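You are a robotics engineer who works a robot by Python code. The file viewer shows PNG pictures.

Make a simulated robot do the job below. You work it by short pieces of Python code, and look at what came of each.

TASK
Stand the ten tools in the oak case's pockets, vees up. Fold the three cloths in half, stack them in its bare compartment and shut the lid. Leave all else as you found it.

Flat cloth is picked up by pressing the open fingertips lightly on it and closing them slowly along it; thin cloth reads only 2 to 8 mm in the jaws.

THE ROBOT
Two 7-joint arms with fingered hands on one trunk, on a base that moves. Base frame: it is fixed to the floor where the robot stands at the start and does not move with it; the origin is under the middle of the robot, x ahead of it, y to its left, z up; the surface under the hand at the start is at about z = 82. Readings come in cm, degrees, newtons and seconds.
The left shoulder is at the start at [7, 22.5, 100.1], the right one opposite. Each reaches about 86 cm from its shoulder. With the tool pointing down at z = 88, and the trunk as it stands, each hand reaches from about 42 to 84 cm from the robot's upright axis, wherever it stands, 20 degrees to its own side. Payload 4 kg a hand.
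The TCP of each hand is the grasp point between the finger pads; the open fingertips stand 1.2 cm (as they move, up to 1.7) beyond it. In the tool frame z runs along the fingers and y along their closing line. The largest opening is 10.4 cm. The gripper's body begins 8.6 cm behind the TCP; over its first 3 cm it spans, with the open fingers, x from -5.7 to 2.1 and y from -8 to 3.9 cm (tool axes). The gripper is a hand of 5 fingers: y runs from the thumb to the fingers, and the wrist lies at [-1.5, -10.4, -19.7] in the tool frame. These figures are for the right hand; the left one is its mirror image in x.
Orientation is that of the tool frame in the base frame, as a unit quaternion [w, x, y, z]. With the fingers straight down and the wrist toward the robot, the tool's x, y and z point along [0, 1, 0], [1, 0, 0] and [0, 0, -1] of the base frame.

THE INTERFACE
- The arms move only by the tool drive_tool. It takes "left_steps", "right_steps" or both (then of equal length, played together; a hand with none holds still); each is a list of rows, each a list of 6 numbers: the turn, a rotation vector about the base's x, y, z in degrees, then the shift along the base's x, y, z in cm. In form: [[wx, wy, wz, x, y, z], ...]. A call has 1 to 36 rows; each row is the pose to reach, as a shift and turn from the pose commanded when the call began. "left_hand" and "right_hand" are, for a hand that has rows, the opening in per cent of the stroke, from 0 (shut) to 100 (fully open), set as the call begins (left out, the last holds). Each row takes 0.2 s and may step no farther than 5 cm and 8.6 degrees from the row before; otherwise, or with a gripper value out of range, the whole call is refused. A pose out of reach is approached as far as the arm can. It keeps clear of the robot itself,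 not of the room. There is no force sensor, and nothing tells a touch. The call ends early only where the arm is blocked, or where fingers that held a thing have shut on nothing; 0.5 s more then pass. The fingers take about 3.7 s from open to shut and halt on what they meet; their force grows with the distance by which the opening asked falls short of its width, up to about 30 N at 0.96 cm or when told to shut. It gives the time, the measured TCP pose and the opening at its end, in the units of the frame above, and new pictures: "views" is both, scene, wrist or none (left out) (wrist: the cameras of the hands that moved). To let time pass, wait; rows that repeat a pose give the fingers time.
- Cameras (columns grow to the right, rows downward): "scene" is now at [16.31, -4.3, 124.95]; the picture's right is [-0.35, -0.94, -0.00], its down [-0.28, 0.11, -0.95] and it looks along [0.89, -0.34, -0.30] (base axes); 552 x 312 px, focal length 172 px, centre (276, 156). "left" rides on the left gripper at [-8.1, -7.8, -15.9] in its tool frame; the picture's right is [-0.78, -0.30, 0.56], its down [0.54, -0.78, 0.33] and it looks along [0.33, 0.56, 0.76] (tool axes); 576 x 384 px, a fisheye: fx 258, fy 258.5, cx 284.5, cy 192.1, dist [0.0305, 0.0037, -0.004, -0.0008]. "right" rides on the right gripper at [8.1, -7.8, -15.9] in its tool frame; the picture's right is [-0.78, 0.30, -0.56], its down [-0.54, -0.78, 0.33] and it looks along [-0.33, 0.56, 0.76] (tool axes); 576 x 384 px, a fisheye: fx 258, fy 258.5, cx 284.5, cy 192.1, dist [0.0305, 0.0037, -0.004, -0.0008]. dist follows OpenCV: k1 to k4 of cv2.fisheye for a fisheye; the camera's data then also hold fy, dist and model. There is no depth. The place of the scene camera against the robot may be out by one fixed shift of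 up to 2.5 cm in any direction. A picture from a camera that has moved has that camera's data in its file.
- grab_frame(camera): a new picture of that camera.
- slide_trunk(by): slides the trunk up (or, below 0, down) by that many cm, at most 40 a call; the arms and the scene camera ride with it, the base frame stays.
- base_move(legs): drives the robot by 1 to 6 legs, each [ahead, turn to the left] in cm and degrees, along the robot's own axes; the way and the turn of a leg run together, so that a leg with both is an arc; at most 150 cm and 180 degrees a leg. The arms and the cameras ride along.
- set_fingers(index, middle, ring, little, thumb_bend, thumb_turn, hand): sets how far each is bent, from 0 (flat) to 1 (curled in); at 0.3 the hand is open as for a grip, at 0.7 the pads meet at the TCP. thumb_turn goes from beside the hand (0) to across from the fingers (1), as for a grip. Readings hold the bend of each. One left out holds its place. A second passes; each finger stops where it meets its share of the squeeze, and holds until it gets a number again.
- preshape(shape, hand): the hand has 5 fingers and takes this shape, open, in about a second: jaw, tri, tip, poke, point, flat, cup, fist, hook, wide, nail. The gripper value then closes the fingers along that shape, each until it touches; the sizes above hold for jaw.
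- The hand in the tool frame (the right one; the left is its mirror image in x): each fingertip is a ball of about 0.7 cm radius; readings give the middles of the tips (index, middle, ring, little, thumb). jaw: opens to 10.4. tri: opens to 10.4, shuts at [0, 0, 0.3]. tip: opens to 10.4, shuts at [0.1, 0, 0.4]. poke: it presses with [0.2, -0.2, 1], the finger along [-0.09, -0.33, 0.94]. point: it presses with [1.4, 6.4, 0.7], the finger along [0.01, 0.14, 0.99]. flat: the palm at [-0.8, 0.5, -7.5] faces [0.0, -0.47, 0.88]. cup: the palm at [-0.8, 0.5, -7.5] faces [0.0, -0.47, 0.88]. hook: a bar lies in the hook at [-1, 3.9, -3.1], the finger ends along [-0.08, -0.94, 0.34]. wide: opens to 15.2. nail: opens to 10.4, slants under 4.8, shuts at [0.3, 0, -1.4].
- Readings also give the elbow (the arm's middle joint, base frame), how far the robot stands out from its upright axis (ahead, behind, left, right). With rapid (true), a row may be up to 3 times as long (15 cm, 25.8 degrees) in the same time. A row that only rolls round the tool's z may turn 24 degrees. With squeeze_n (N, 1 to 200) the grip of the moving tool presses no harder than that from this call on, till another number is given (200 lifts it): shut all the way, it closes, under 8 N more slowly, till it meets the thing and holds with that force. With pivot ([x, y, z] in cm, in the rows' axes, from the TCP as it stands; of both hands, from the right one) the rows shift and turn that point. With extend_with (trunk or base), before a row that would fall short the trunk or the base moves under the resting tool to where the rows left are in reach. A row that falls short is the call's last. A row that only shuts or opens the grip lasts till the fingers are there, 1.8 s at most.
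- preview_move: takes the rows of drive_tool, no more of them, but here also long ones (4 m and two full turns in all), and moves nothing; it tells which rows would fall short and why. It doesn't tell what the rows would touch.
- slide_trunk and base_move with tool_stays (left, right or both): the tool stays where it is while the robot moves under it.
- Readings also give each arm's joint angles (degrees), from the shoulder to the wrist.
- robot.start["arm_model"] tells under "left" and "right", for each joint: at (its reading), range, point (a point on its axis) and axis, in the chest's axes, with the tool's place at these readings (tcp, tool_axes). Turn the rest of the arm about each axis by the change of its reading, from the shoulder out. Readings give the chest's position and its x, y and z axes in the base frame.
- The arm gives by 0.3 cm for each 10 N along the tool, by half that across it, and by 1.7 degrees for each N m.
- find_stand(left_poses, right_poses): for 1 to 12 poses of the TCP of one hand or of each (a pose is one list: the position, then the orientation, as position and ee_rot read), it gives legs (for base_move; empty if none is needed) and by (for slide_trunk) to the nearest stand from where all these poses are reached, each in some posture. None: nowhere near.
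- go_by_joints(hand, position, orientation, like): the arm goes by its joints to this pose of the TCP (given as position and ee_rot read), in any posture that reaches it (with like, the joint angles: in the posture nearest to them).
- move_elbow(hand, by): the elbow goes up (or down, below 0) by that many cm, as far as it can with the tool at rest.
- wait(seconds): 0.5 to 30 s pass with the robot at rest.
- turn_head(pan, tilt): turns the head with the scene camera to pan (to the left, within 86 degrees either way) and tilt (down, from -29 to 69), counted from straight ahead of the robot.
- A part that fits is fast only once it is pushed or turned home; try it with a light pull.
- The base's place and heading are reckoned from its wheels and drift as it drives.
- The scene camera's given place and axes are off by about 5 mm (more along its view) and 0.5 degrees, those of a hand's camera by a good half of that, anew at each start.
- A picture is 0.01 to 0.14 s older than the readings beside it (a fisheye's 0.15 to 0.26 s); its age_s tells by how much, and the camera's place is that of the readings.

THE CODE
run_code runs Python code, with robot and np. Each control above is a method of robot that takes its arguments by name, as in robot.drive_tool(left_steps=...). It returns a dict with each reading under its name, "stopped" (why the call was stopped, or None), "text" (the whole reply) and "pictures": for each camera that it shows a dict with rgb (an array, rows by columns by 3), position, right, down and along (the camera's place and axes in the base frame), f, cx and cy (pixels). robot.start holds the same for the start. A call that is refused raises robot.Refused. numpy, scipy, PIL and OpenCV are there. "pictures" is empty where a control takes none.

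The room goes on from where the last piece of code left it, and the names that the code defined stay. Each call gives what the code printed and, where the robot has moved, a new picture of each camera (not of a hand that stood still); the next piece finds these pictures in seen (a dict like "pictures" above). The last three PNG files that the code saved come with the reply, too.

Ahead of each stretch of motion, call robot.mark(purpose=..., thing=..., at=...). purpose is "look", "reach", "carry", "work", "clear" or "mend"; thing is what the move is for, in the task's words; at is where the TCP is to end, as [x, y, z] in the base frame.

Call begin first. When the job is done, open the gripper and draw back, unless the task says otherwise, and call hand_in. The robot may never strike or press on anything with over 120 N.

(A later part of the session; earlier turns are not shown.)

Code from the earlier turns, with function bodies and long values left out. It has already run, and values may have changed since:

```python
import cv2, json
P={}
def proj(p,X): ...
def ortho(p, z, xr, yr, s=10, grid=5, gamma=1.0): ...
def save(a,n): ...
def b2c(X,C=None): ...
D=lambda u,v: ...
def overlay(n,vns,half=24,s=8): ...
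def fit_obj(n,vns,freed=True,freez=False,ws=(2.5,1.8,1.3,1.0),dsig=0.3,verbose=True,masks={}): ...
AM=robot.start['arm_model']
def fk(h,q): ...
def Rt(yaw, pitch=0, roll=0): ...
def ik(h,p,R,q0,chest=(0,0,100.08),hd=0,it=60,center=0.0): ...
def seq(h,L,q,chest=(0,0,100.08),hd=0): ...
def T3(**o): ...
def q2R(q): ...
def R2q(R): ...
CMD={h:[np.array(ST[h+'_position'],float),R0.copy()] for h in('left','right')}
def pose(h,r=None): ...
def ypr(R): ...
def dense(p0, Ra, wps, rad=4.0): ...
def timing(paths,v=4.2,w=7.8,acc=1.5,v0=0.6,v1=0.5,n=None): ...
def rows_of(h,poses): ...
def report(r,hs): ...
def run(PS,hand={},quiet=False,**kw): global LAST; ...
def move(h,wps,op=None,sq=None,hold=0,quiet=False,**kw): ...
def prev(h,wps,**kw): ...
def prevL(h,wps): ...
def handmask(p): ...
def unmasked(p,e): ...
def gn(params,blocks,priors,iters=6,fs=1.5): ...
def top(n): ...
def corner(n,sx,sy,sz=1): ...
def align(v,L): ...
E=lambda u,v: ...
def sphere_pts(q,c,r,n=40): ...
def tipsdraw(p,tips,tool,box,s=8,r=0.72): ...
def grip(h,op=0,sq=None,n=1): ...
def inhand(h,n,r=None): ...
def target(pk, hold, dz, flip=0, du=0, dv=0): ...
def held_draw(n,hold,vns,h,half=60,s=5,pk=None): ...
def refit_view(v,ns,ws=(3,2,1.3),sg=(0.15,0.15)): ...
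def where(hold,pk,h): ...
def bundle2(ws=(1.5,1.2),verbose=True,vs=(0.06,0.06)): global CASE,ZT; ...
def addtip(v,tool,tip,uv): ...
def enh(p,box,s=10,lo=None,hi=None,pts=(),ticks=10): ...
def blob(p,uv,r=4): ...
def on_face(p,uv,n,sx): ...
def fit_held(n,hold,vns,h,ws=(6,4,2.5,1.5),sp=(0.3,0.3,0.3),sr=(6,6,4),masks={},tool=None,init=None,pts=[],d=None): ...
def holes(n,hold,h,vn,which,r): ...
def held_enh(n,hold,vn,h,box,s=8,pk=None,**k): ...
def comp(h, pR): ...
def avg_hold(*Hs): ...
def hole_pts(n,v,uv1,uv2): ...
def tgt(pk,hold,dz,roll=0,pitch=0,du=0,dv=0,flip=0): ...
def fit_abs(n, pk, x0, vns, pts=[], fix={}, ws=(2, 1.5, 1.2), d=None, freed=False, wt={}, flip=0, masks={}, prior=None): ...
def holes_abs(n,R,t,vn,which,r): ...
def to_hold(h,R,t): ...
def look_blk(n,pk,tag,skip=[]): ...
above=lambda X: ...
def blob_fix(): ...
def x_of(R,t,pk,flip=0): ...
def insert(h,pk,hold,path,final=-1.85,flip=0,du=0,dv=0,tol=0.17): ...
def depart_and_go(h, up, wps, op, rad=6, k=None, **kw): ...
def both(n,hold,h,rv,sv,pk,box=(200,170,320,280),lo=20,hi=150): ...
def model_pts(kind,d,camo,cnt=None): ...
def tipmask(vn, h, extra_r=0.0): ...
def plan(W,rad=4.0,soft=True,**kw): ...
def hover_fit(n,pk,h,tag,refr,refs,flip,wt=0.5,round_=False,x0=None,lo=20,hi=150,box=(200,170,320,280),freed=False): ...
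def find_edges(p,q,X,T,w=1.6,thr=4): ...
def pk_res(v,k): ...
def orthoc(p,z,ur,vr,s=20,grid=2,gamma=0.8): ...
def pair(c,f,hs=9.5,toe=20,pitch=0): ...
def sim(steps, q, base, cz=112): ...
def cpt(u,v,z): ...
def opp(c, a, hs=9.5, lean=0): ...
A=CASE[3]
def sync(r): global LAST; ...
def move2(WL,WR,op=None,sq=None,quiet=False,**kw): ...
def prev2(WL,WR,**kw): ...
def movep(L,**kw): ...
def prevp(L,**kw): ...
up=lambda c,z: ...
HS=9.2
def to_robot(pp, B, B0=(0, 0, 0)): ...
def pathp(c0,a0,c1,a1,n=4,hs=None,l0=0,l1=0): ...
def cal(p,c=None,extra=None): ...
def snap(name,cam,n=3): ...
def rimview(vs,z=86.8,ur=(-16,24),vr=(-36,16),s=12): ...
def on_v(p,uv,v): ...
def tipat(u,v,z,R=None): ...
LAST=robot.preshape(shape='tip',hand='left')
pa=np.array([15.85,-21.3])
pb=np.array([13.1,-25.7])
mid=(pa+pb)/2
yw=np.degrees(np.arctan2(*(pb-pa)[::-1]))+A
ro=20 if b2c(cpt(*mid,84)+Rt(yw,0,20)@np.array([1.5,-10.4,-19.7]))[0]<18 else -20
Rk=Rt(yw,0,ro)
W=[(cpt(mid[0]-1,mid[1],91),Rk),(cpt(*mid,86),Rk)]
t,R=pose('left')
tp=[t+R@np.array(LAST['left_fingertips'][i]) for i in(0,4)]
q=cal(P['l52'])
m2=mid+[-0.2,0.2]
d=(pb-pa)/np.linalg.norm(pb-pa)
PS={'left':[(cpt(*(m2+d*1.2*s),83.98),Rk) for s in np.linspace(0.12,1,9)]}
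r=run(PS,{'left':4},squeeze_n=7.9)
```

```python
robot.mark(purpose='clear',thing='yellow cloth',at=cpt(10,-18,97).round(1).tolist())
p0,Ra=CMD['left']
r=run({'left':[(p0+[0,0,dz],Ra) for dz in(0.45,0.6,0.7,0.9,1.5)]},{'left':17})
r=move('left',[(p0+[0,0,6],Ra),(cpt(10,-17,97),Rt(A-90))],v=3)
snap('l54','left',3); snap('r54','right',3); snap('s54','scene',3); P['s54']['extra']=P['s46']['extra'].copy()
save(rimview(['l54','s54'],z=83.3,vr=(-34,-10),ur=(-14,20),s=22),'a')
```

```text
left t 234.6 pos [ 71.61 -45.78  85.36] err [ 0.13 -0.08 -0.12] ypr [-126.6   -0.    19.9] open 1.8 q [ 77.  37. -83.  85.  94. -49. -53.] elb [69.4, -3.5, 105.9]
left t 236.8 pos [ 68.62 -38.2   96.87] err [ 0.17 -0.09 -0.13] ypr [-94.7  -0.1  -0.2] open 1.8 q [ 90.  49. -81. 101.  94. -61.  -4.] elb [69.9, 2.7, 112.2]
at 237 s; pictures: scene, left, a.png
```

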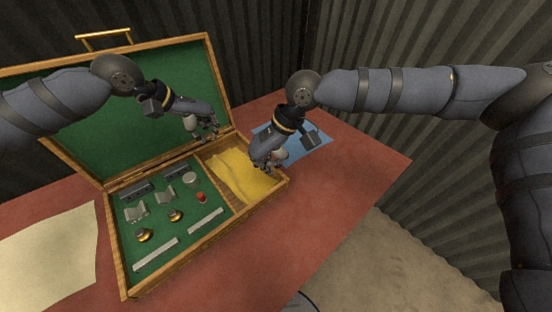

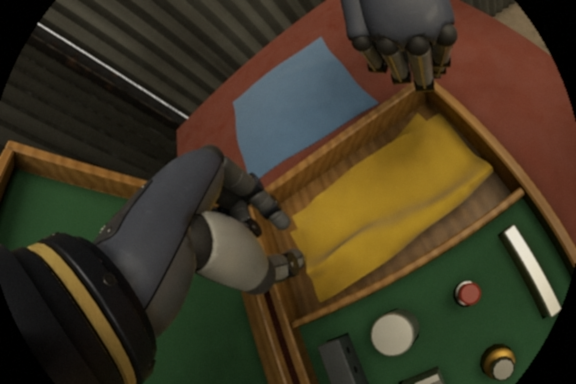

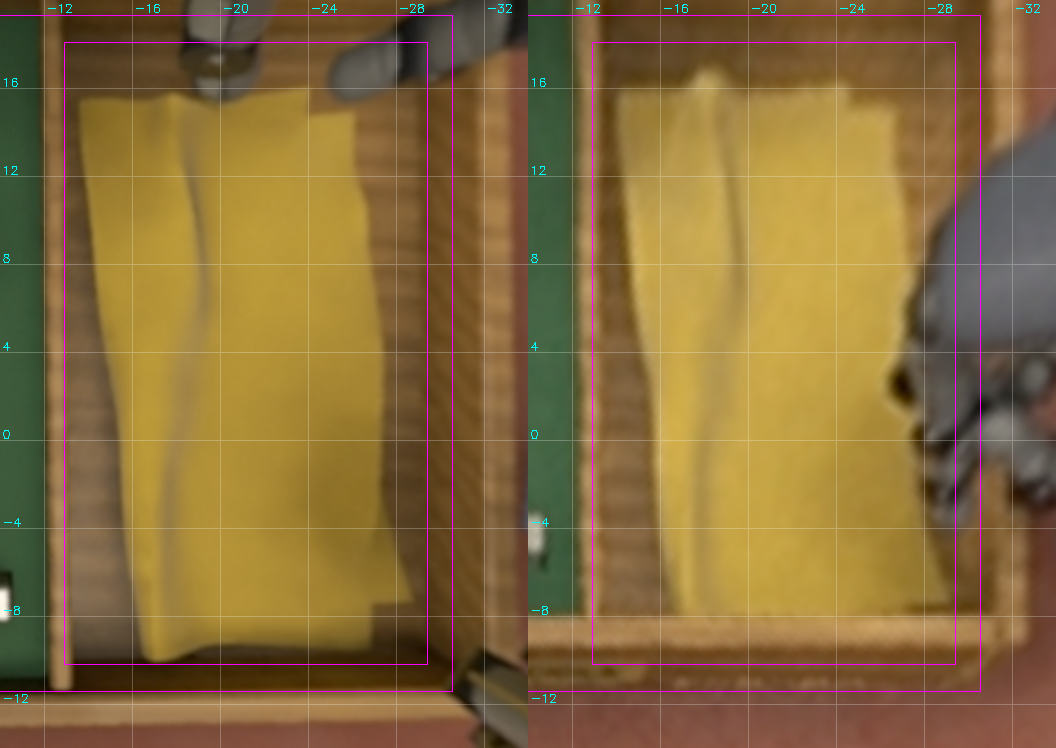

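```python
p=snap('s70','scene')
save(cv2.resize(p['rgb'],None,fx=2,fy=2,interpolation=cv2.INTER_CUBIC),'a')
print(sorted(P.keys()))
```

```text
['l0', 'l3', 'l30', 'l31', 'l32', 'l33', 'l34', 'l35', 'l36', 'l37', 'l38', 'l39', 'l40', 'l41', 'l42', 'l43', 'l44', 'l45', 'l46', 'l47', 'l48', 'l49', 'l50', 'l51', 'l52', 'l53', 'l54', 'l6', 'r0', 'r1', 'r10', 'r11', 'r12', 'r13', 'r14', 'r15', 'r16', 'r17', 'r18', 'r19', 'r2', 'r20', 'r21', 'r22', 'r23', 'r24', 'r25', 'r26', 'r27', 'r28', 'r29', 'r3', 'r31', 'r38', 'r3b', 'r4', 'r40', 'r41', 'r42', 'r43', 'r44', 'r45', 'r46', 'r47', 'r48', 'r49', 'r5', 'r51', 'r52', 'r54', 'r6', 'r7', 'r8', 'r9', 's0', 's1', 's10', 's13', 's17', 's22', 's25', 's28', 's3', 's31', 's35', 's38', 's4', 's40', 's41', 's42', 's43', 's45', 's46', 's47', 's48', 's5', 's54', 's6', 's7', 's70']
at 237 s; pictures: a.png
```

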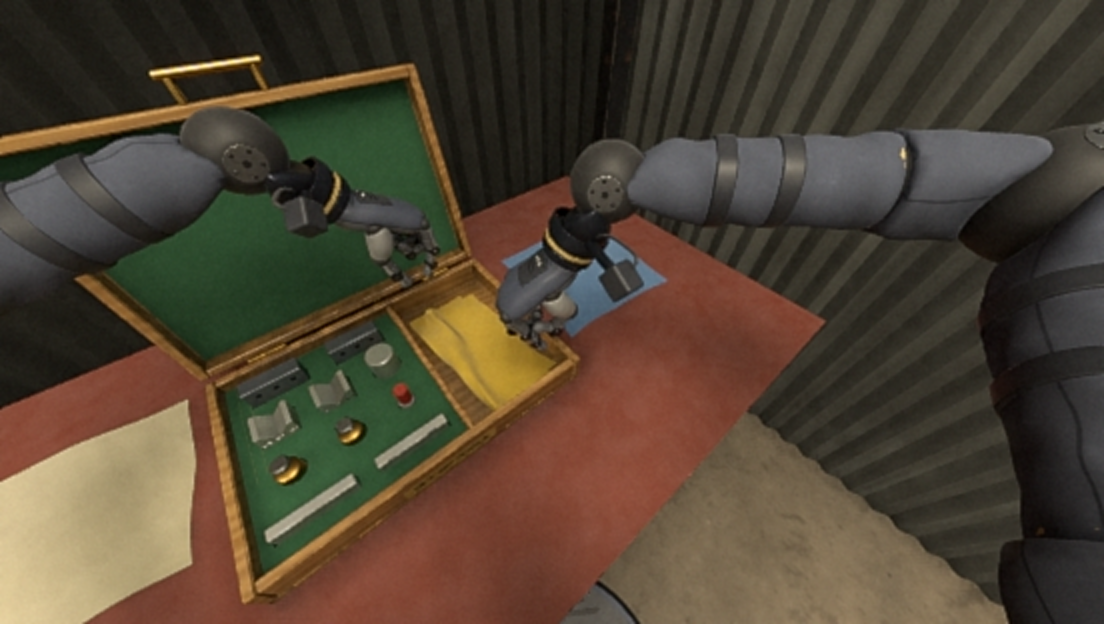

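```python
def tile(names,s=1,cols=3):
    L=[]
    for n in names:
        a=cv2.resize(P[n]['rgb'],(576,384)).copy(); cv2.putText(a,n,(5,20),0,0.7,(0,255,255),2); L.append(a)
    while len(L)%cols: L.append(np.zeros_like(L[0]))
    return np.vstack([np.hstack(L[i:i+cols]) for i in range(0,len(L),cols)])
save(tile(['l40','l41','l42','l43','l44','l45','l46','l47','l48']),'a')
save(tile(['r40','r41','r42','r43','r44','r45','r46','r47','r48']),'b')
save(tile(['s40','s41','s42','s43','s45','s46','s47','s48','s54']),'c')
for n in ['l40','l41','l42','l43','l44','l45','l46','l47','l48','r40','r41','r42','r43','r44','r45','r46','r47','r48']:
    print(n,P[n]['tool'][0].round(2),np.round(P[n]['tips'],1).tolist(), round(P[n]['hd'],1))
```

```text
Traceback (most recent call last):
  File "code96", line 11, in <module>
    print(n,P[n]['tool'][0].round(2),np.round(P[n]['tips'],1).tolist(), round(P[n]['hd'],1))
                                                                              ~~~~^^^^^^
KeyError: 'hd'
at 237 s; pictures: a.png, b.png, c.png
```

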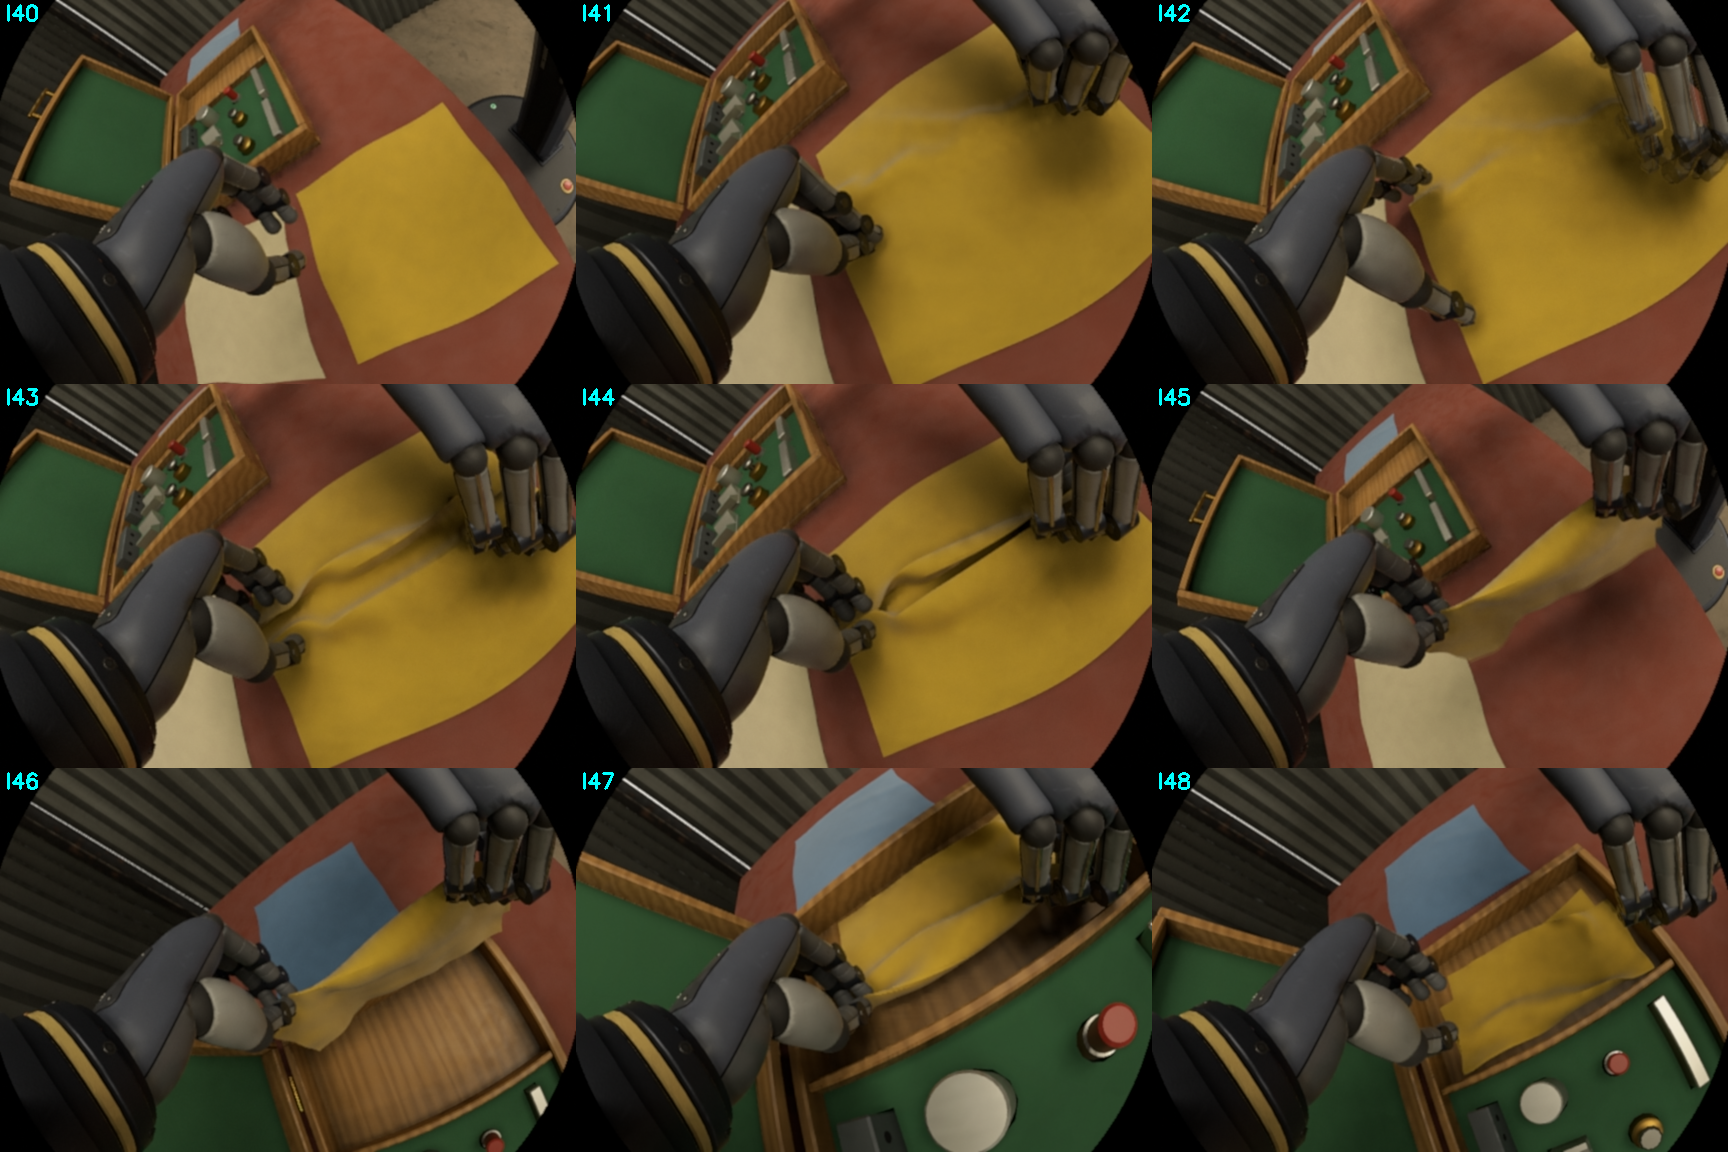

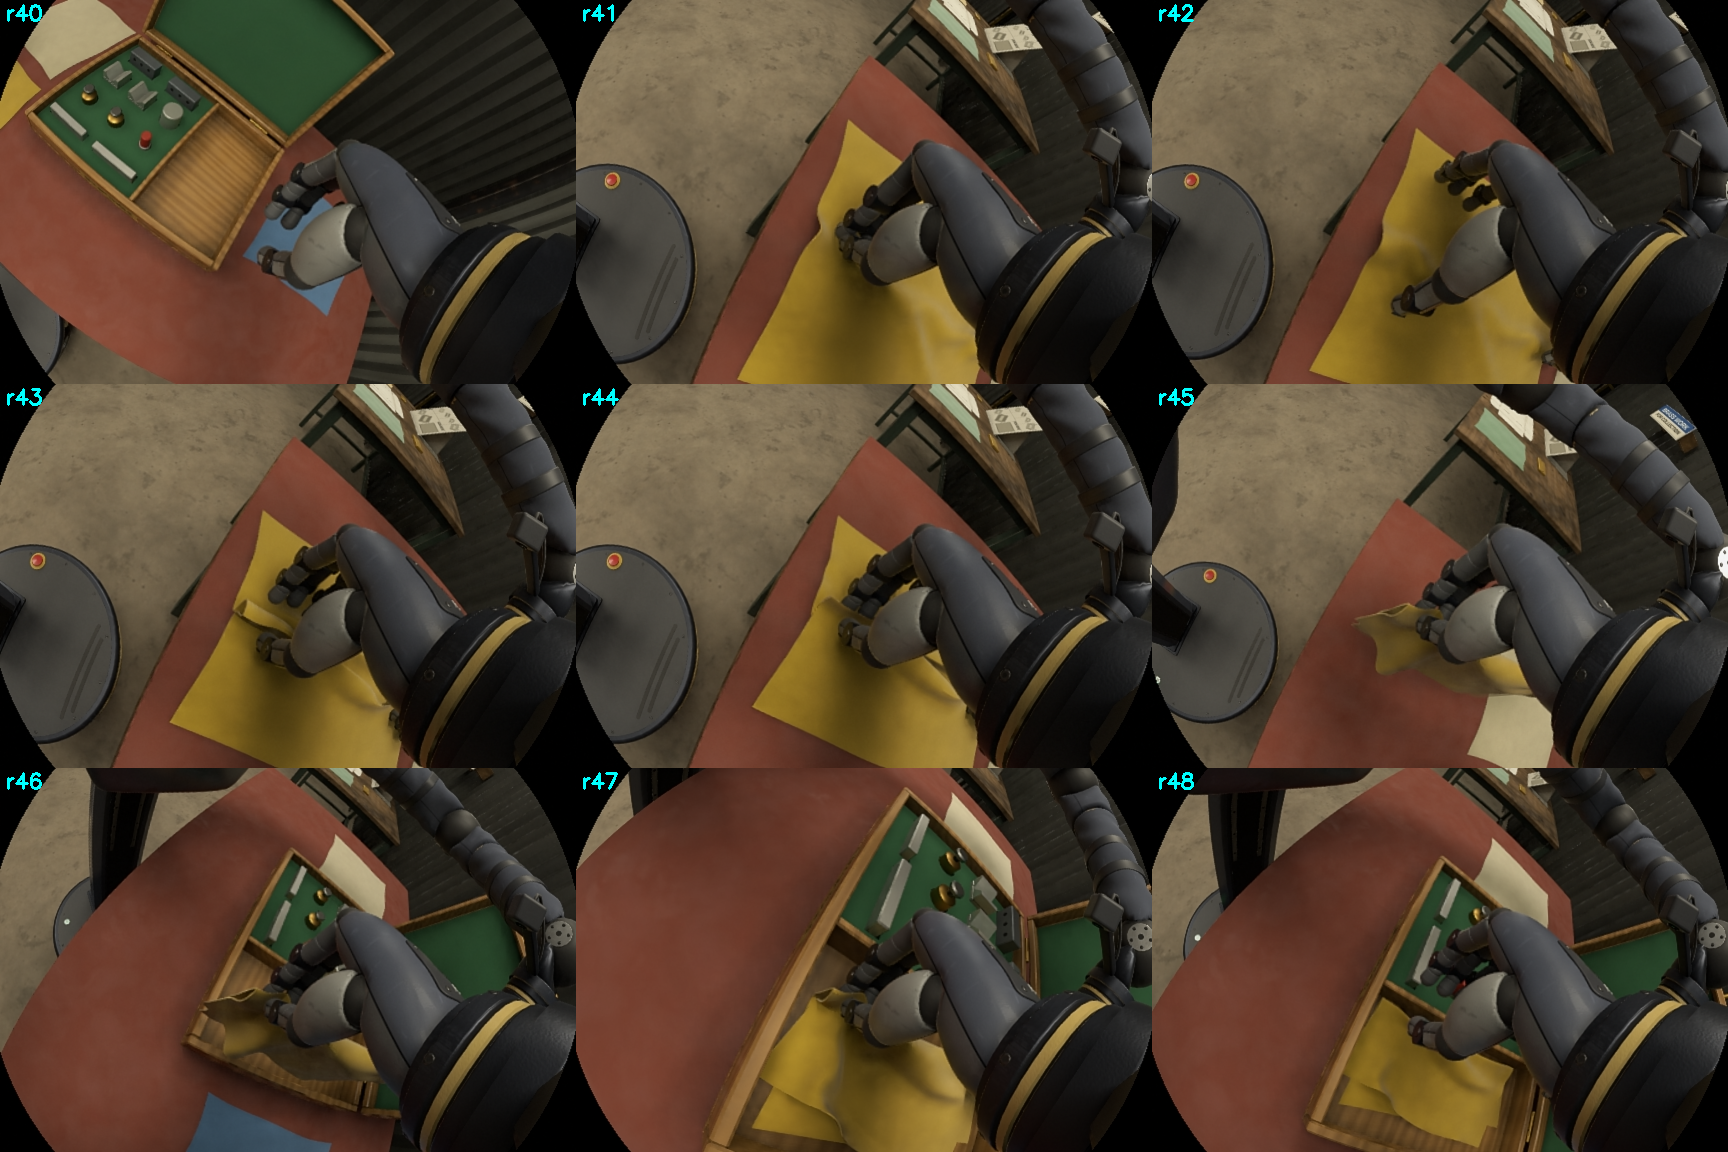

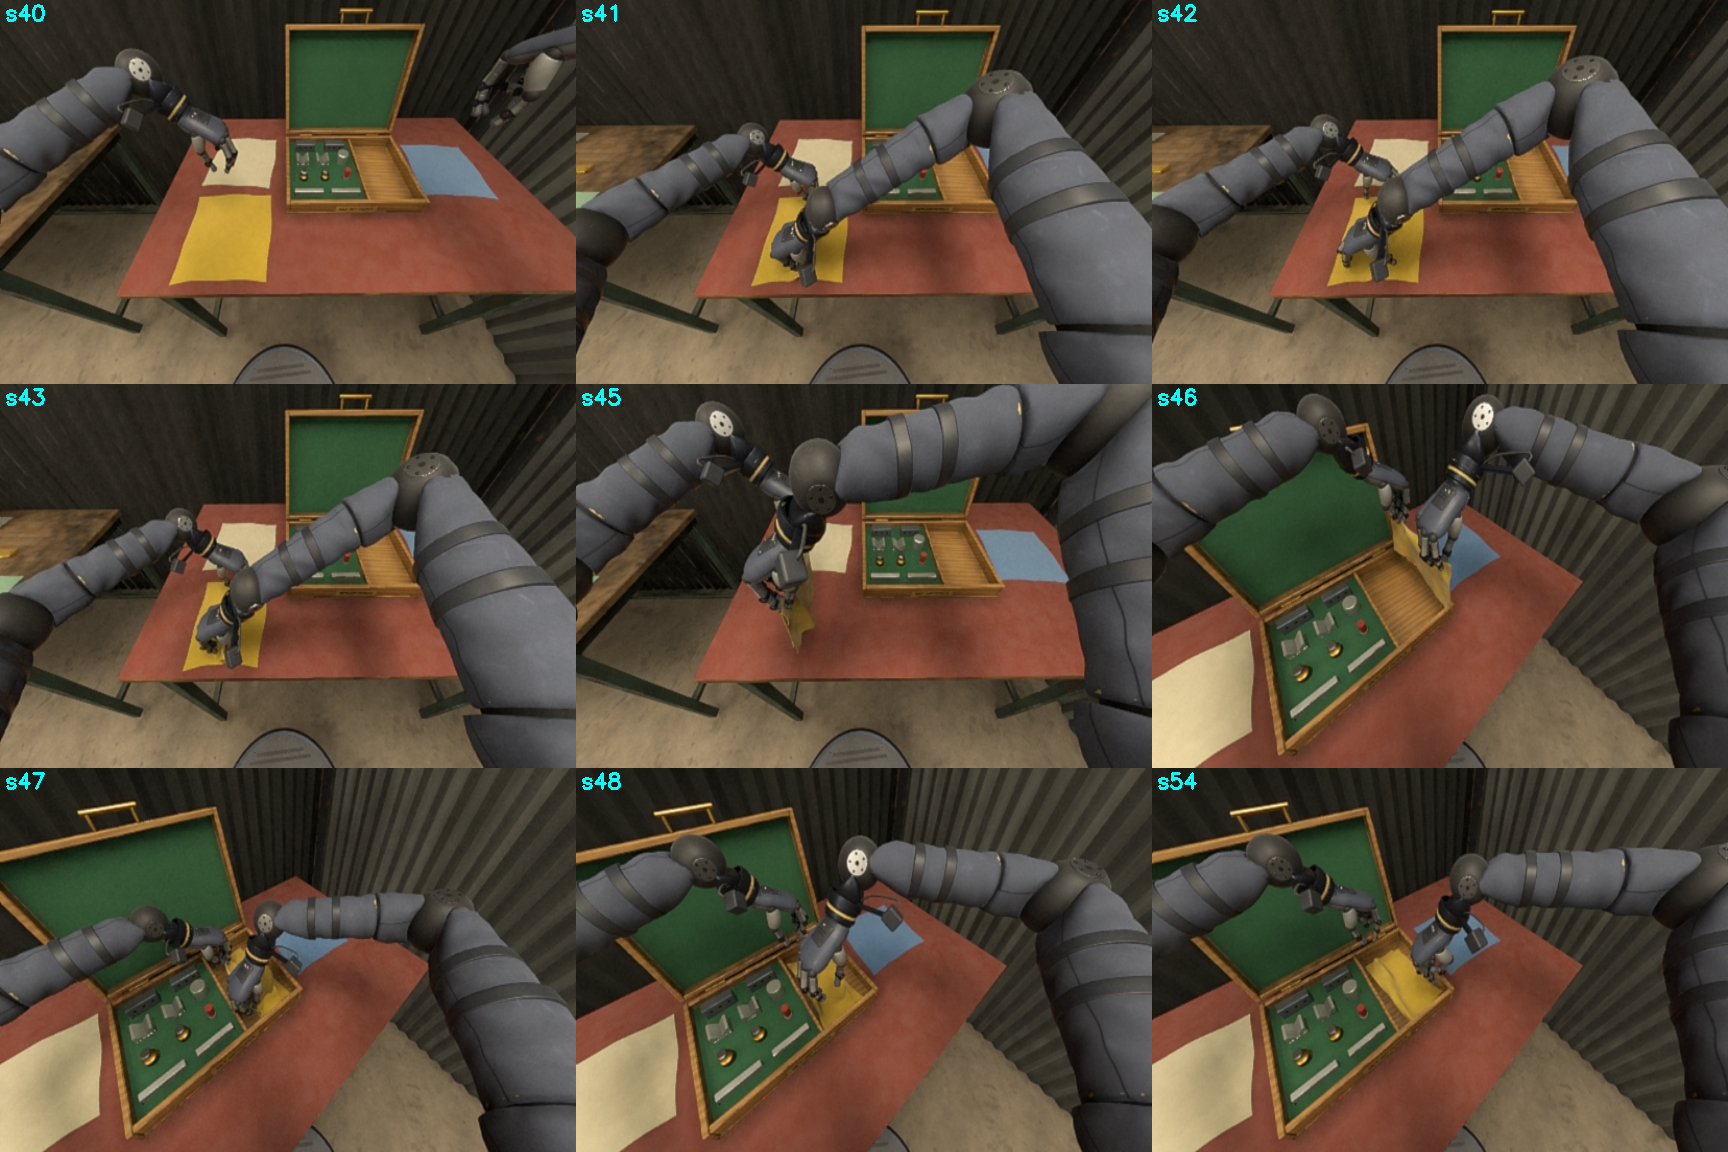

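```python
L=[]
for n in ['l41','l42','l43','l44','r41','r42','r43','r44']:
    p=P[n]; a=ortho(cal(p),82.15,(28,64),(-6,32),12,2,0.8); cv2.putText(a,n,(25,35),0,0.7,(0,255,255),2)
    x,R=p['tool']
    for t in p['tips']:
        w=x+R@np.array(t); cv2.circle(a,(int((32-w[1])*12),int((64-w[0])*12)),4,(255,0,255),1)
    L.append(a); print(n,x.round(2),[ (x+R@np.array(t)).round(1).tolist() for t in p['tips']])
save(np.vstack([np.hstack(L[:4]),np.hstack(L[4:])]),'a')
```

```text
l41 [55.36 11.56 83.27] [[54.4, 11.5, 82.9], [56.3, 11.6, 83.0], [57.9, 12.3, 88.9], [59.0, 12.3, 89.4], [55.4, 12.4, 83.0]]
l42 [55.33 11.69 85.03] [[54.2, 6.0, 84.7], [56.0, 5.6, 84.5], [57.6, 5.6, 85.0], [59.1, 5.6, 86.9], [55.8, 17.5, 84.8]]
l43 [54.56 10.45 83.28] [[53.8, 8.4, 83.0], [55.4, 7.5, 82.9], [57.0, 8.2, 83.3], [58.7, 7.8, 84.6], [54.7, 12.2, 83.0]]
l44 [54.57 10.45 83.31] [[53.8, 9.1, 83.0], [55.6, 9.0, 83.0], [57.2, 9.2, 83.3], [58.8, 8.9, 84.5], [54.6, 11.0, 83.3]]
r41 [36.39 13.31 83.16] [[35.6, 13.3, 82.8], [37.3, 12.3, 83.2], [38.9, 12.3, 89.1], [39.9, 12.2, 89.8], [36.3, 12.5, 83.1]]
r42 [36.38 13.33 84.94] [[36.3, 19.2, 84.6], [38.0, 19.0, 84.5], [39.6, 18.5, 84.9], [41.1, 17.8, 86.4], [35.8, 7.5, 84.8]]
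r43 [36.57 12.89 83.21] [[36.1, 14.7, 82.9], [37.9, 15.3, 82.8], [39.4, 14.4, 83.3], [41.1, 14.6, 84.5], [36.4, 10.8, 83.0]]
r44 [36.55 12.82 83.27] [[36.0, 13.8, 82.9], [37.8, 13.8, 83.0], [39.4, 13.3, 83.2], [41.0, 13.4, 84.5], [36.4, 11.9, 83.2]]
at 237 s; pictures: a.png
```

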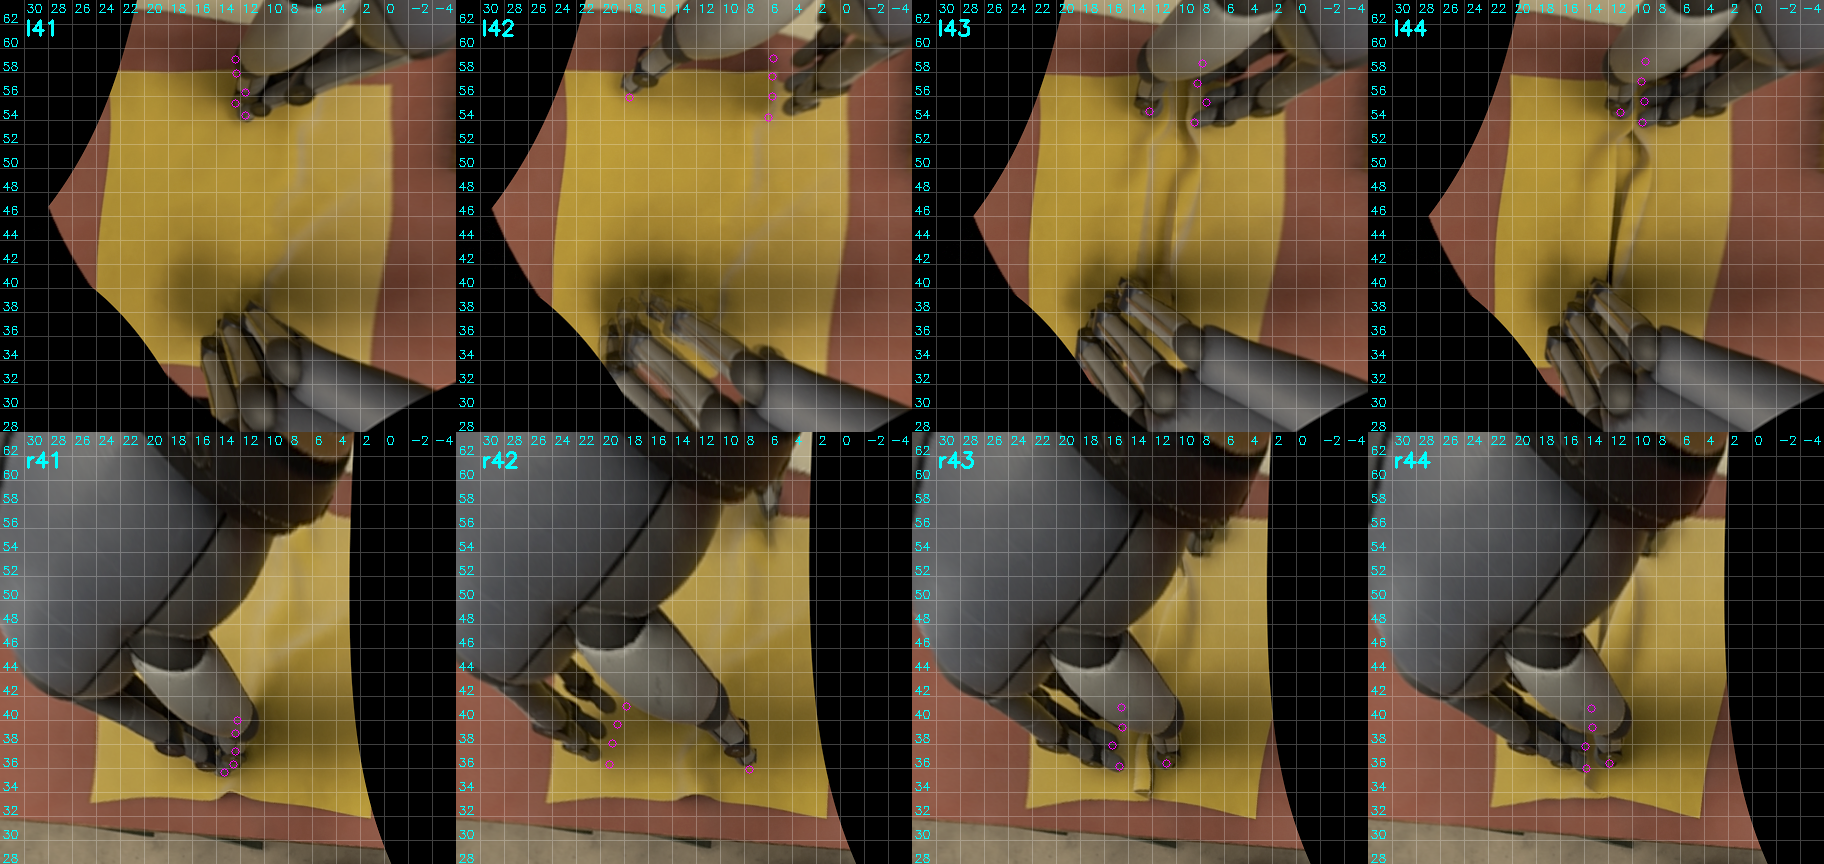

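```python
print(AM['left']['range'],AM['right']['range'])
q0={h:np.array(LAST[h+'_joint angles']) for h in('left','right')}
CC=np.array([74.8,10.4]); 
for B in [(17.3,-13.9,-10),(17.3,-13.9,-3),(17.3,-13.9,5),(17.3,-13.9,12)]:
    print(B)
    sim([('pre',opp((62,4,100),-8,HS),B),('above',opp((*CC,90),-8,HS),B),('pick',opp((*CC,83),-8,HS),B),('lift',opp((*CC,101),-8,HS),B),('back',opp((62,4,102),-8,HS),B)],{h:q.copy() for h,q in q0.items()},None)
```

```text
[[-66.0, 170.0], [-23.0, 147.0], [-147.0, 147.0], [2.0, 144.0], [-164.0, 164.0], [-115.0, 115.0], [-172.0, 172.0]] [[-66.0, 170.0], [-23.0, 147.0], [-147.0, 147.0], [2.0, 144.0], [-164.0, 164.0], [-115.0, 115.0], [-172.0, 172.0]]
(17.3, -13.9, -10)
pre        | l [85, 60, -69, 93, 118, -84, -53] e0 el[51, 31, 111] | r [101, -8, -86, 95, 93, -56, 14] e0 el[53, -36, 118]
above      | l [80, 44, -71, 48, 113, -90, -84] e0 el[56, 24, 108] | r [84, -22, -87, 51, 94, -56, -19] e4 el[52, -28, 109]
pick       | l [72, 42, -67, 45, 110, -87, -89] e0 el[56, 23, 105] | r [75, -22, -87, 48, 87, -53, -22] e5 el[51, -28, 104]
lift       | l [93, 43, -75, 45, 117, -99, -79] e0 el[57, 23, 114] | r [99, -22, -83, 49, 105, -62, -19] e5 el[52, -28, 117]
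back       | l [89, 60, -72, 92, 120, -85, -53] e0 el[51, 31, 112] | r [103, -8, -84, 94, 95, -57, 13] e0 el[52, -36, 119]
(17.3, -13.9, -3)
pre        | l [86, 48, -70, 86, 117, -86, -55] e0 el[50, 30, 111] | r [101, 0, -86, 101, 90, -56, 20] e0 el[56, -36, 118]
above      | l [83, 29, -72, 34, 111, -93, -90] e0 el[56, 21, 109] | r [84, -15, -86, 62, 89, -56, -11] e0 el[55, -28, 109]
pick       | l [76, 26, -67, 28, 107, -90, -96] e0 el[56, 19, 105] | r [75, -16, -86, 59, 82, -53, -14] e0 el[54, -28, 104]
lift       | l [94, 27, -74, 29, 114, -102, -86] e0 el[56, 20, 115] | r [96, -16, -81, 59, 97, -63, -11] e0 el[55, -27, 116]
back       | l [90, 48, -72, 85, 119, -86, -54] e0 el[50, 30, 112] | r [100, -1, -82, 100, 90, -60, 19] e0 el[56, -36, 118]
(17.3, -13.9, 5)
pre        | l [87, 35, -72, 77, 116, -87, -58] e0 el[49, 29, 111] | r [101, 9, -87, 107, 87, -57, 27] e0 el[59, -36, 119]
above      | l [88, 5, -72, 3, 108, -98, -103] e1 el[55, 13, 111] | r [84, -3, -86, 72, 84, -56, -2] e0 el[58, -29, 109]
pick       | l [81, 5, -68, 3, 103, -92, -107] e2 el[55, 13, 108] | r [74, -4, -85, 70, 76, -53, -5] e0 el[57, -29, 103]
lift       | l [97, 5, -65, 3, 102, -105, -98] e2 el[55, 13, 117] | r [93, -5, -77, 70, 90, -66, -2] e0 el[58, -28, 114]
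back       | l [90, 34, -72, 76, 117, -88, -57] e0 el[49, 29, 112] | r [97, 8, -79, 106, 85, -65, 25] e0 el[59, -35, 117]
(17.3, -13.9, 12)
pre        | l [89, 23, -73, 68, 116, -89, -62] e0 el[48, 27, 112] | r [102, 17, -87, 113, 84, -58, 32] e0 el[61, -35, 119]
above      | l [88, -2, -73, 5, 109, -95, -102] e3 el[52, 14, 111] | r [84, 7, -86, 81, 81, -55, 4] e0 el[61, -30, 109]
pick       | l [81, -2, -72, 5, 106, -90, -106] e4 el[52, 14, 108] | r [74, 6, -84, 79, 72, -54, 2] e0 el[60, -29, 103]
lift       | l [97, -1, -69, 5, 107, -103, -96] e4 el[52, 14, 117] | r [91, 5, -75, 79, 86, -68, 4] e0 el[61, -29, 113]
back       | l [115, -22, -77, 3, 97, -114, -146] e41 el[49, 1, 125] | r [96, 15, -78, 112, 83, -68, 30] e0 el[62, -34, 116]
at 237 s; pictures: none, as the robot has not moved
```

```python
BC=np.array([62.7,-68.7])
for B in [(17.3,-13.9,-55),(17.3,-13.9,-70),(21,-20,-60),(20,-28,-50),(20,-28,-62),(18,-35,-45),(16,-42,-35)]:
    print(B)
    sim([('above',opp((*BC,92),-8,HS),B),('pick',opp((*BC,83),-8,HS),B),('lift',opp((*BC,101),-8,HS),B)],{h:q.copy() for h,q in q0.items()},None)
```

```text
(17.3, -13.9, -55)
above      | l [86, 8, -71, 22, 92, -62, -35] e0 el[61, -32, 111] | r [89, -6, -80, 14, 114, -105, -111] e4 el[26, -56, 112]
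pick       | l [80, 2, -64, 9, 89, -56, -46] e0 el[58, -34, 107] | r [81, -6, -79, 14, 109, -99, -115] e4 el[26, -56, 107]
lift       | l [95, 3, -62, 10, 85, -70, -38] e0 el[58, -34, 116] | r [96, -6, -73, 14, 111, -111, -106] e4 el[26, -56, 116]
(17.3, -13.9, -70)
above      | l [82, 43, -75, 58, 90, -60, -17] e0 el[69, -29, 109] | r [89, -17, -81, 17, 115, -100, -110] e9 el[20, -53, 112]
pick       | l [71, 41, -70, 54, 86, -53, -21] e0 el[68, -29, 104] | r [81, -17, -82, 17, 111, -94, -115] e9 el[20, -53, 108]
lift       | l [88, 40, -67, 55, 86, -71, -16] e0 el[69, -31, 112] | r [96, -17, -75, 17, 115, -105, -107] e9 el[20, -53, 116]
(21, -20, -60)
above      | l [83, 38, -77, 71, 86, -59, -7] e0 el[74, -29, 109] | r [88, -8, -81, 25, 116, -103, -105] e0 el[27, -62, 111]
pick       | l [72, 36, -74, 68, 81, -52, -10] e0 el[73, -29, 104] | r [80, -13, -78, 14, 108, -99, -114] e0 el[29, -60, 107]
lift       | l [88, 36, -70, 68, 86, -71, -7] e0 el[73, -30, 112] | r [97, -12, -78, 16, 118, -111, -104] e0 el[29, -60, 116]
(20, -28, -50)
above      | l [82, 35, -78, 77, 87, -60, -9] e0 el[73, -29, 109] | r [84, 15, -79, 68, 117, -89, -79] e0 el[23, -77, 109]
pick       | l [71, 34, -75, 74, 81, -53, -12] e0 el[72, -29, 103] | r [74, 14, -80, 65, 111, -85, -84] e0 el[23, -76, 104]
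lift       | l [88, 33, -70, 75, 88, -71, -8] e0 el[73, -30, 112] | r [92, 14, -77, 66, 123, -95, -75] e0 el[23, -77, 114]
(20, -28, -62)
above      | l [81, 56, -77, 90, 87, -58, -3] e0 el[76, -29, 109] | r [86, -6, -81, 47, 118, -94, -89] e0 el[23, -71, 110]
pick       | l [69, 54, -75, 88, 81, -50, -5] e0 el[75, -29, 105] | r [77, -7, -82, 44, 111, -90, -95] e0 el[24, -70, 105]
lift       | l [86, 54, -69, 88, 89, -71, -3] e0 el[76, -30, 111] | r [95, -7, -79, 44, 123, -100, -86] e0 el[24, -70, 115]
(18, -35, -45)
above      | l [81, 39, -77, 83, 90, -60, -12] e0 el[71, -29, 108] | r [82, 18, -78, 80, 115, -83, -67] e0 el[23, -84, 108]
pick       | l [70, 38, -75, 80, 84, -54, -16] e0 el[70, -29, 103] | r [72, 17, -79, 78, 107, -79, -72] e0 el[23, -83, 102]
lift       | l [87, 37, -69, 80, 91, -72, -11] e0 el[71, -30, 111] | r [90, 17, -73, 78, 120, -89, -62] e0 el[24, -84, 112]
(16, -42, -35)
above      | l [81, 34, -76, 80, 93, -62, -20] e0 el[67, -30, 108] | r [81, 26, -78, 93, 111, -75, -53] e0 el[26, -92, 108]
pick       | l [70, 33, -74, 78, 87, -57, -25] e0 el[66, -30, 103] | r [69, 25, -78, 91, 102, -72, -58] e0 el[25, -91, 102]
lift       | l [87, 32, -68, 78, 94, -73, -18] e0 el[67, -31, 111] | r [87, 24, -70, 91, 115, -84, -47] e0 el[28, -92, 111]
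at 237 s; pictures: none, as the robot has not moved
```

```python
B0=(*LAST['robot x, y, heading'],); print(B0)
B=(17.3,-13.9,-3.5)
pre=opp((59.5,0,100),0,HS)
sim([('pre',pre,B),('mid',opp((68,9,97),-6,HS),B),('above',opp((*CC,88),-8,HS),B)],{h:q.copy() for h,q in q0.items()},None)
pp=to_robot(pre,B,B0)
for h in pp: print(h,pp[h][0].round(1),CMD[h][0].round(1))
prevp([pp])
```

```text
(17.34, -13.87, -39.2)
pre        | l [85, 52, -70, 97, 113, -78, -40] e0 el[49, 31, 111] | r [99, 8, -84, 110, 94, -57, 12] e0 el[55, -41, 118]
mid        | l [85, 46, -71, 68, 116, -89, -68] e0 el[51, 29, 110] | r [93, -10, -85, 80, 90, -58, 3] e0 el[55, -31, 114]
above      | l [80, 30, -71, 34, 110, -92, -90] e0 el[56, 21, 108] | r [81, -16, -86, 60, 87, -55, -12] e0 el[54, -28, 107]
left [ 67.2 -32.6 100. ] [ 68.5 -38.1  97. ]
right [ 52.2 -21.8 100. ] [ 49.  -44.7  93.3]
10 every row is in reach
left
at 237 s; pictures: scene
```

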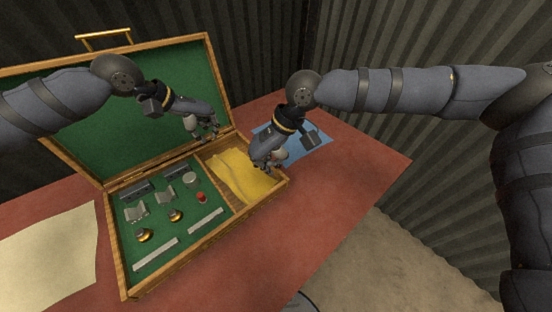

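```python
robot.mark(purpose='reach',thing='cream cloth',at=[83.9,9.1,83.0])
LAST=robot.preshape(shape='jaw',hand='left'); LAST=robot.preshape(shape='jaw',hand='right')
move2([(np.array([65,-36.3,100.]),Rt(-102))],[(np.array([49,-39,99.]),Rt(54))],op=42,sq=7)
r=robot.base_move(legs=[[0,35.7]]); sync(r); print(r['stopped'],r['robot x, y, heading'],pose('left')[0],pose('right')[0])
p=snap('s71','scene'); snap('l71','left'); snap('r71','right')
save(np.hstack([ortho(cal(P[n]),82.15,(52,96),(-12,32),12,2,0.8) for n in('s71','l71','r71')]),'a')
```

```text
left t 240.4 pos [ 65.17 -36.4   99.83] err [ 0.17 -0.1  -0.17] ypr [-1.02e+02 -1.00e-01  1.00e-01] open 4.28 q [ 92.  51. -78. 107.  99. -65.  -7.] elb [69.7, 3.8, 113.0]
right t 240.4 pos [ 49.15 -39.14  98.87] err [ 0.15 -0.14 -0.13] ypr [54.4  0.   0.3] open 4.3 q [104.  35. -95. 114. 114. -53. -19.] elb [19.0, -66.6, 118.9]
None [17.27, -14.06, -4.0] [69.4  -5.05 99.82] [ 57.77 -16.43  98.89]
at 243 s; pictures: scene, right, left, a.png
```

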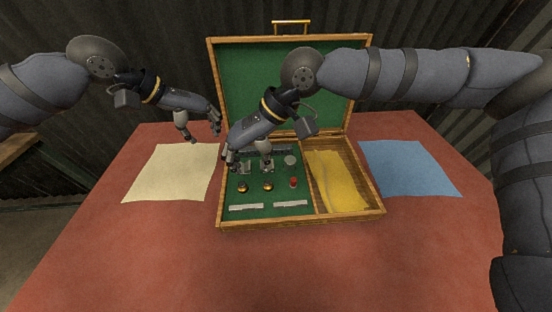

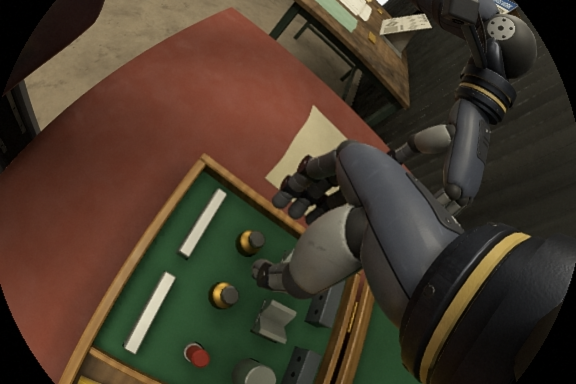

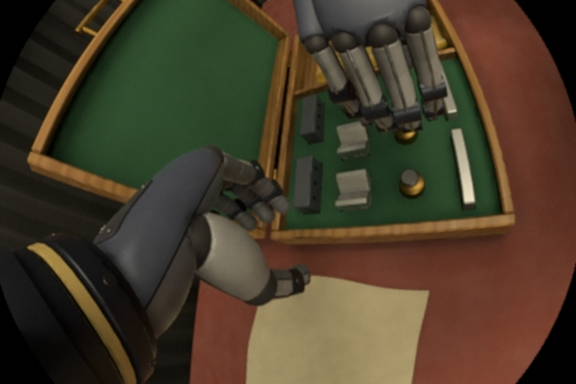

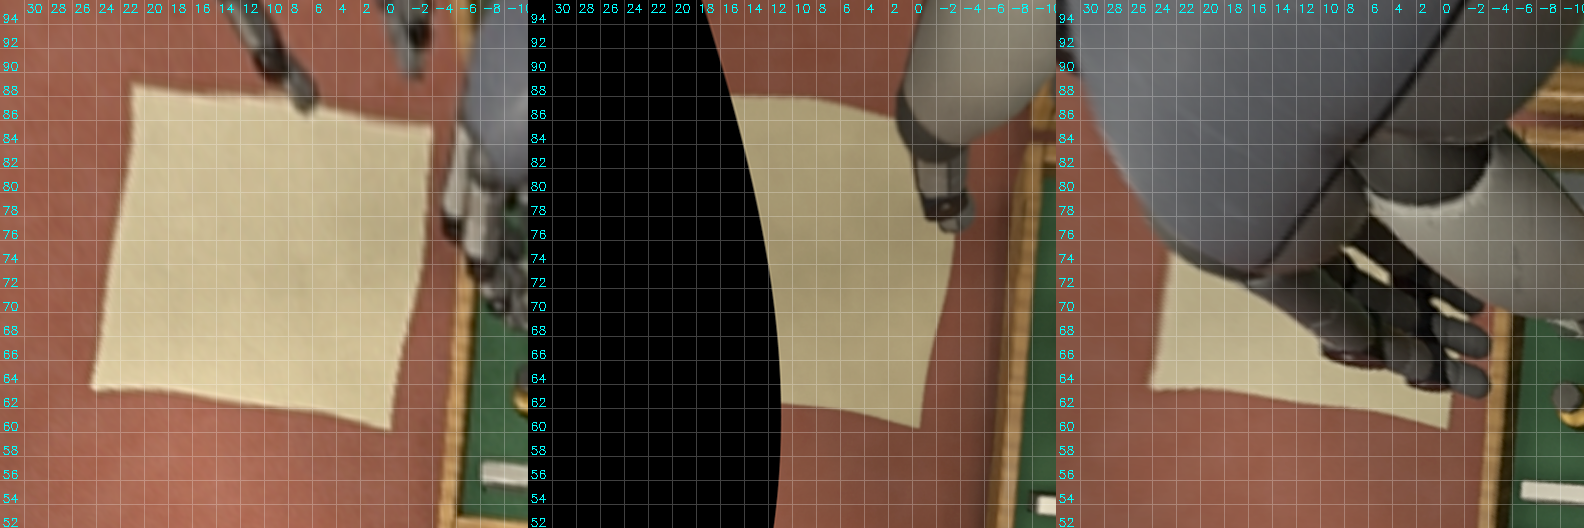

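```python
print(LAST['left_fingertips'],LAST['right_fingertips'])
CC=np.array([74.95,10.2]); AC=-7.55
ab=opp((*CC,86),AC,HS)
WL=[(np.array([77,6.5,96.]),Rt(-86)),ab['left']]; WR=[(np.array([62,3,97.]),Rt(85)),(np.array([65,10,91.]),Rt(83)),ab['right']]
WL=[WL[0],(np.array([82.5,8.8,90.5]),Rt(-95)),WL[1]]
ok=prev2(WL,WR)
```

```text
[[-0.56, 2.95, 0.39], [1.12, 2.91, 0.36], [2.75, 3.0, 0.0], [4.24, 3.21, -1.26], [-0.05, -3.01, 0.3]] [[0.61, 2.95, 0.43], [-1.11, 2.94, 0.42], [-2.67, 2.97, 0.1], [-4.3, 3.18, -1.21], [-0.04, -3.03, 0.28]]
13 every row is in reach
left
at 243 s; pictures: scene
```

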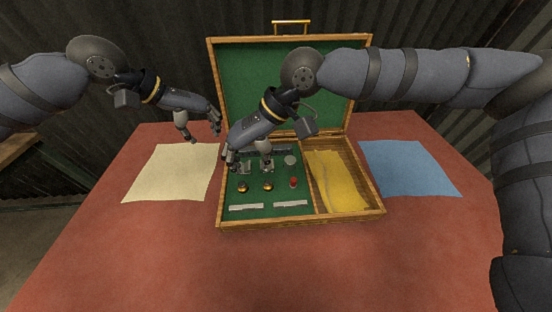

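```python
move2(WL,WR)
pk=opp((*CC,83.3),AC,HS); pk={h:comp(h,pk[h]) for h in pk}
pk2={h:(pk[h][0]-[0,0,0.42],pk[h][1]) for h in pk}
PS={h:[(CMD[h][0]+(pk[h][0]-CMD[h][0])*s,pk[h][1]) for s in(.5,.85,1)]+[pk2[h]] for h in pk}
run(PS)
for h in pk:
    x,R=pose(h); print(h,[(x+R@np.array(t)).round(2).tolist() for t in LAST[h+'_fingertips']])
snap('s72','scene'); snap('l72','left'); snap('r72','right')
def ov(names,xr,yr,z=82.15,s=12):
    L=[]
    for n in names:
        p=P[n]; a=ortho(cal(p),z,xr,yr,s,2,0.8); cv2.putText(a,n,(25,35),0,0.7,(0,255,255),2)
        for h in('left','right'):
            x,R=pose(h)
            for t in LAST[h+'_fingertips']:
                w=x+R@np.array(t); cv2.circle(a,(int((yr[1]-w[1])*s),int((xr[1]-w[0])*s)),4,(255,0,255),1)
        L.append(a)
    return np.hstack(L)
save(ov(['s72','l72','r72'],(54,94),(-10,30)),'a')
```

```text
left t 245.6 pos [84.05  9.02 85.98] err [-0.02  0.03 -0.02] ypr [-97.5   0.2  -0.2] open 4.39 q [ 80.  31. -75.  34. 114. -89. -92.] elb [56.0, 21.0, 107.2]
right t 245.6 pos [65.84 11.43 86.01] err [0.01 0.02 0.01] ypr [82.5  0.  -0.1] open 4.42 q [ 84. -17. -94.  59.  95. -49. -14.] elb [54.4, -27.8, 108.6]
left t 246.6 pos [84.04  8.89 83.32] err [-0.05 -0.07  0.42] ypr [-97.5  -0.1   0.4] open 4.37 q [ 77.  30. -75.  33. 114. -87. -94.] elb [55.9, 20.5, 105.9]
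right t 246.6 pos [65.78 11.45 83.26] err [-0.04  0.06  0.39] ypr [82.1  0.3 -0.3] open 4.43 q [ 79. -17. -93.  58.  90. -48. -15.] elb [54.0, -27.7, 106.1]
left [[83.03, 6.2, 82.9], [84.78, 5.86, 82.96], [86.38, 5.56, 83.33], [87.82, 5.16, 84.61], [84.38, 11.88, 83.03]]
right [[65.58, 14.46, 82.84], [67.29, 14.21, 82.86], [68.83, 14.02, 83.19], [70.47, 14.0, 84.51], [65.4, 8.44, 82.97]]
at 247 s; pictures: scene, right, left, a.png
```

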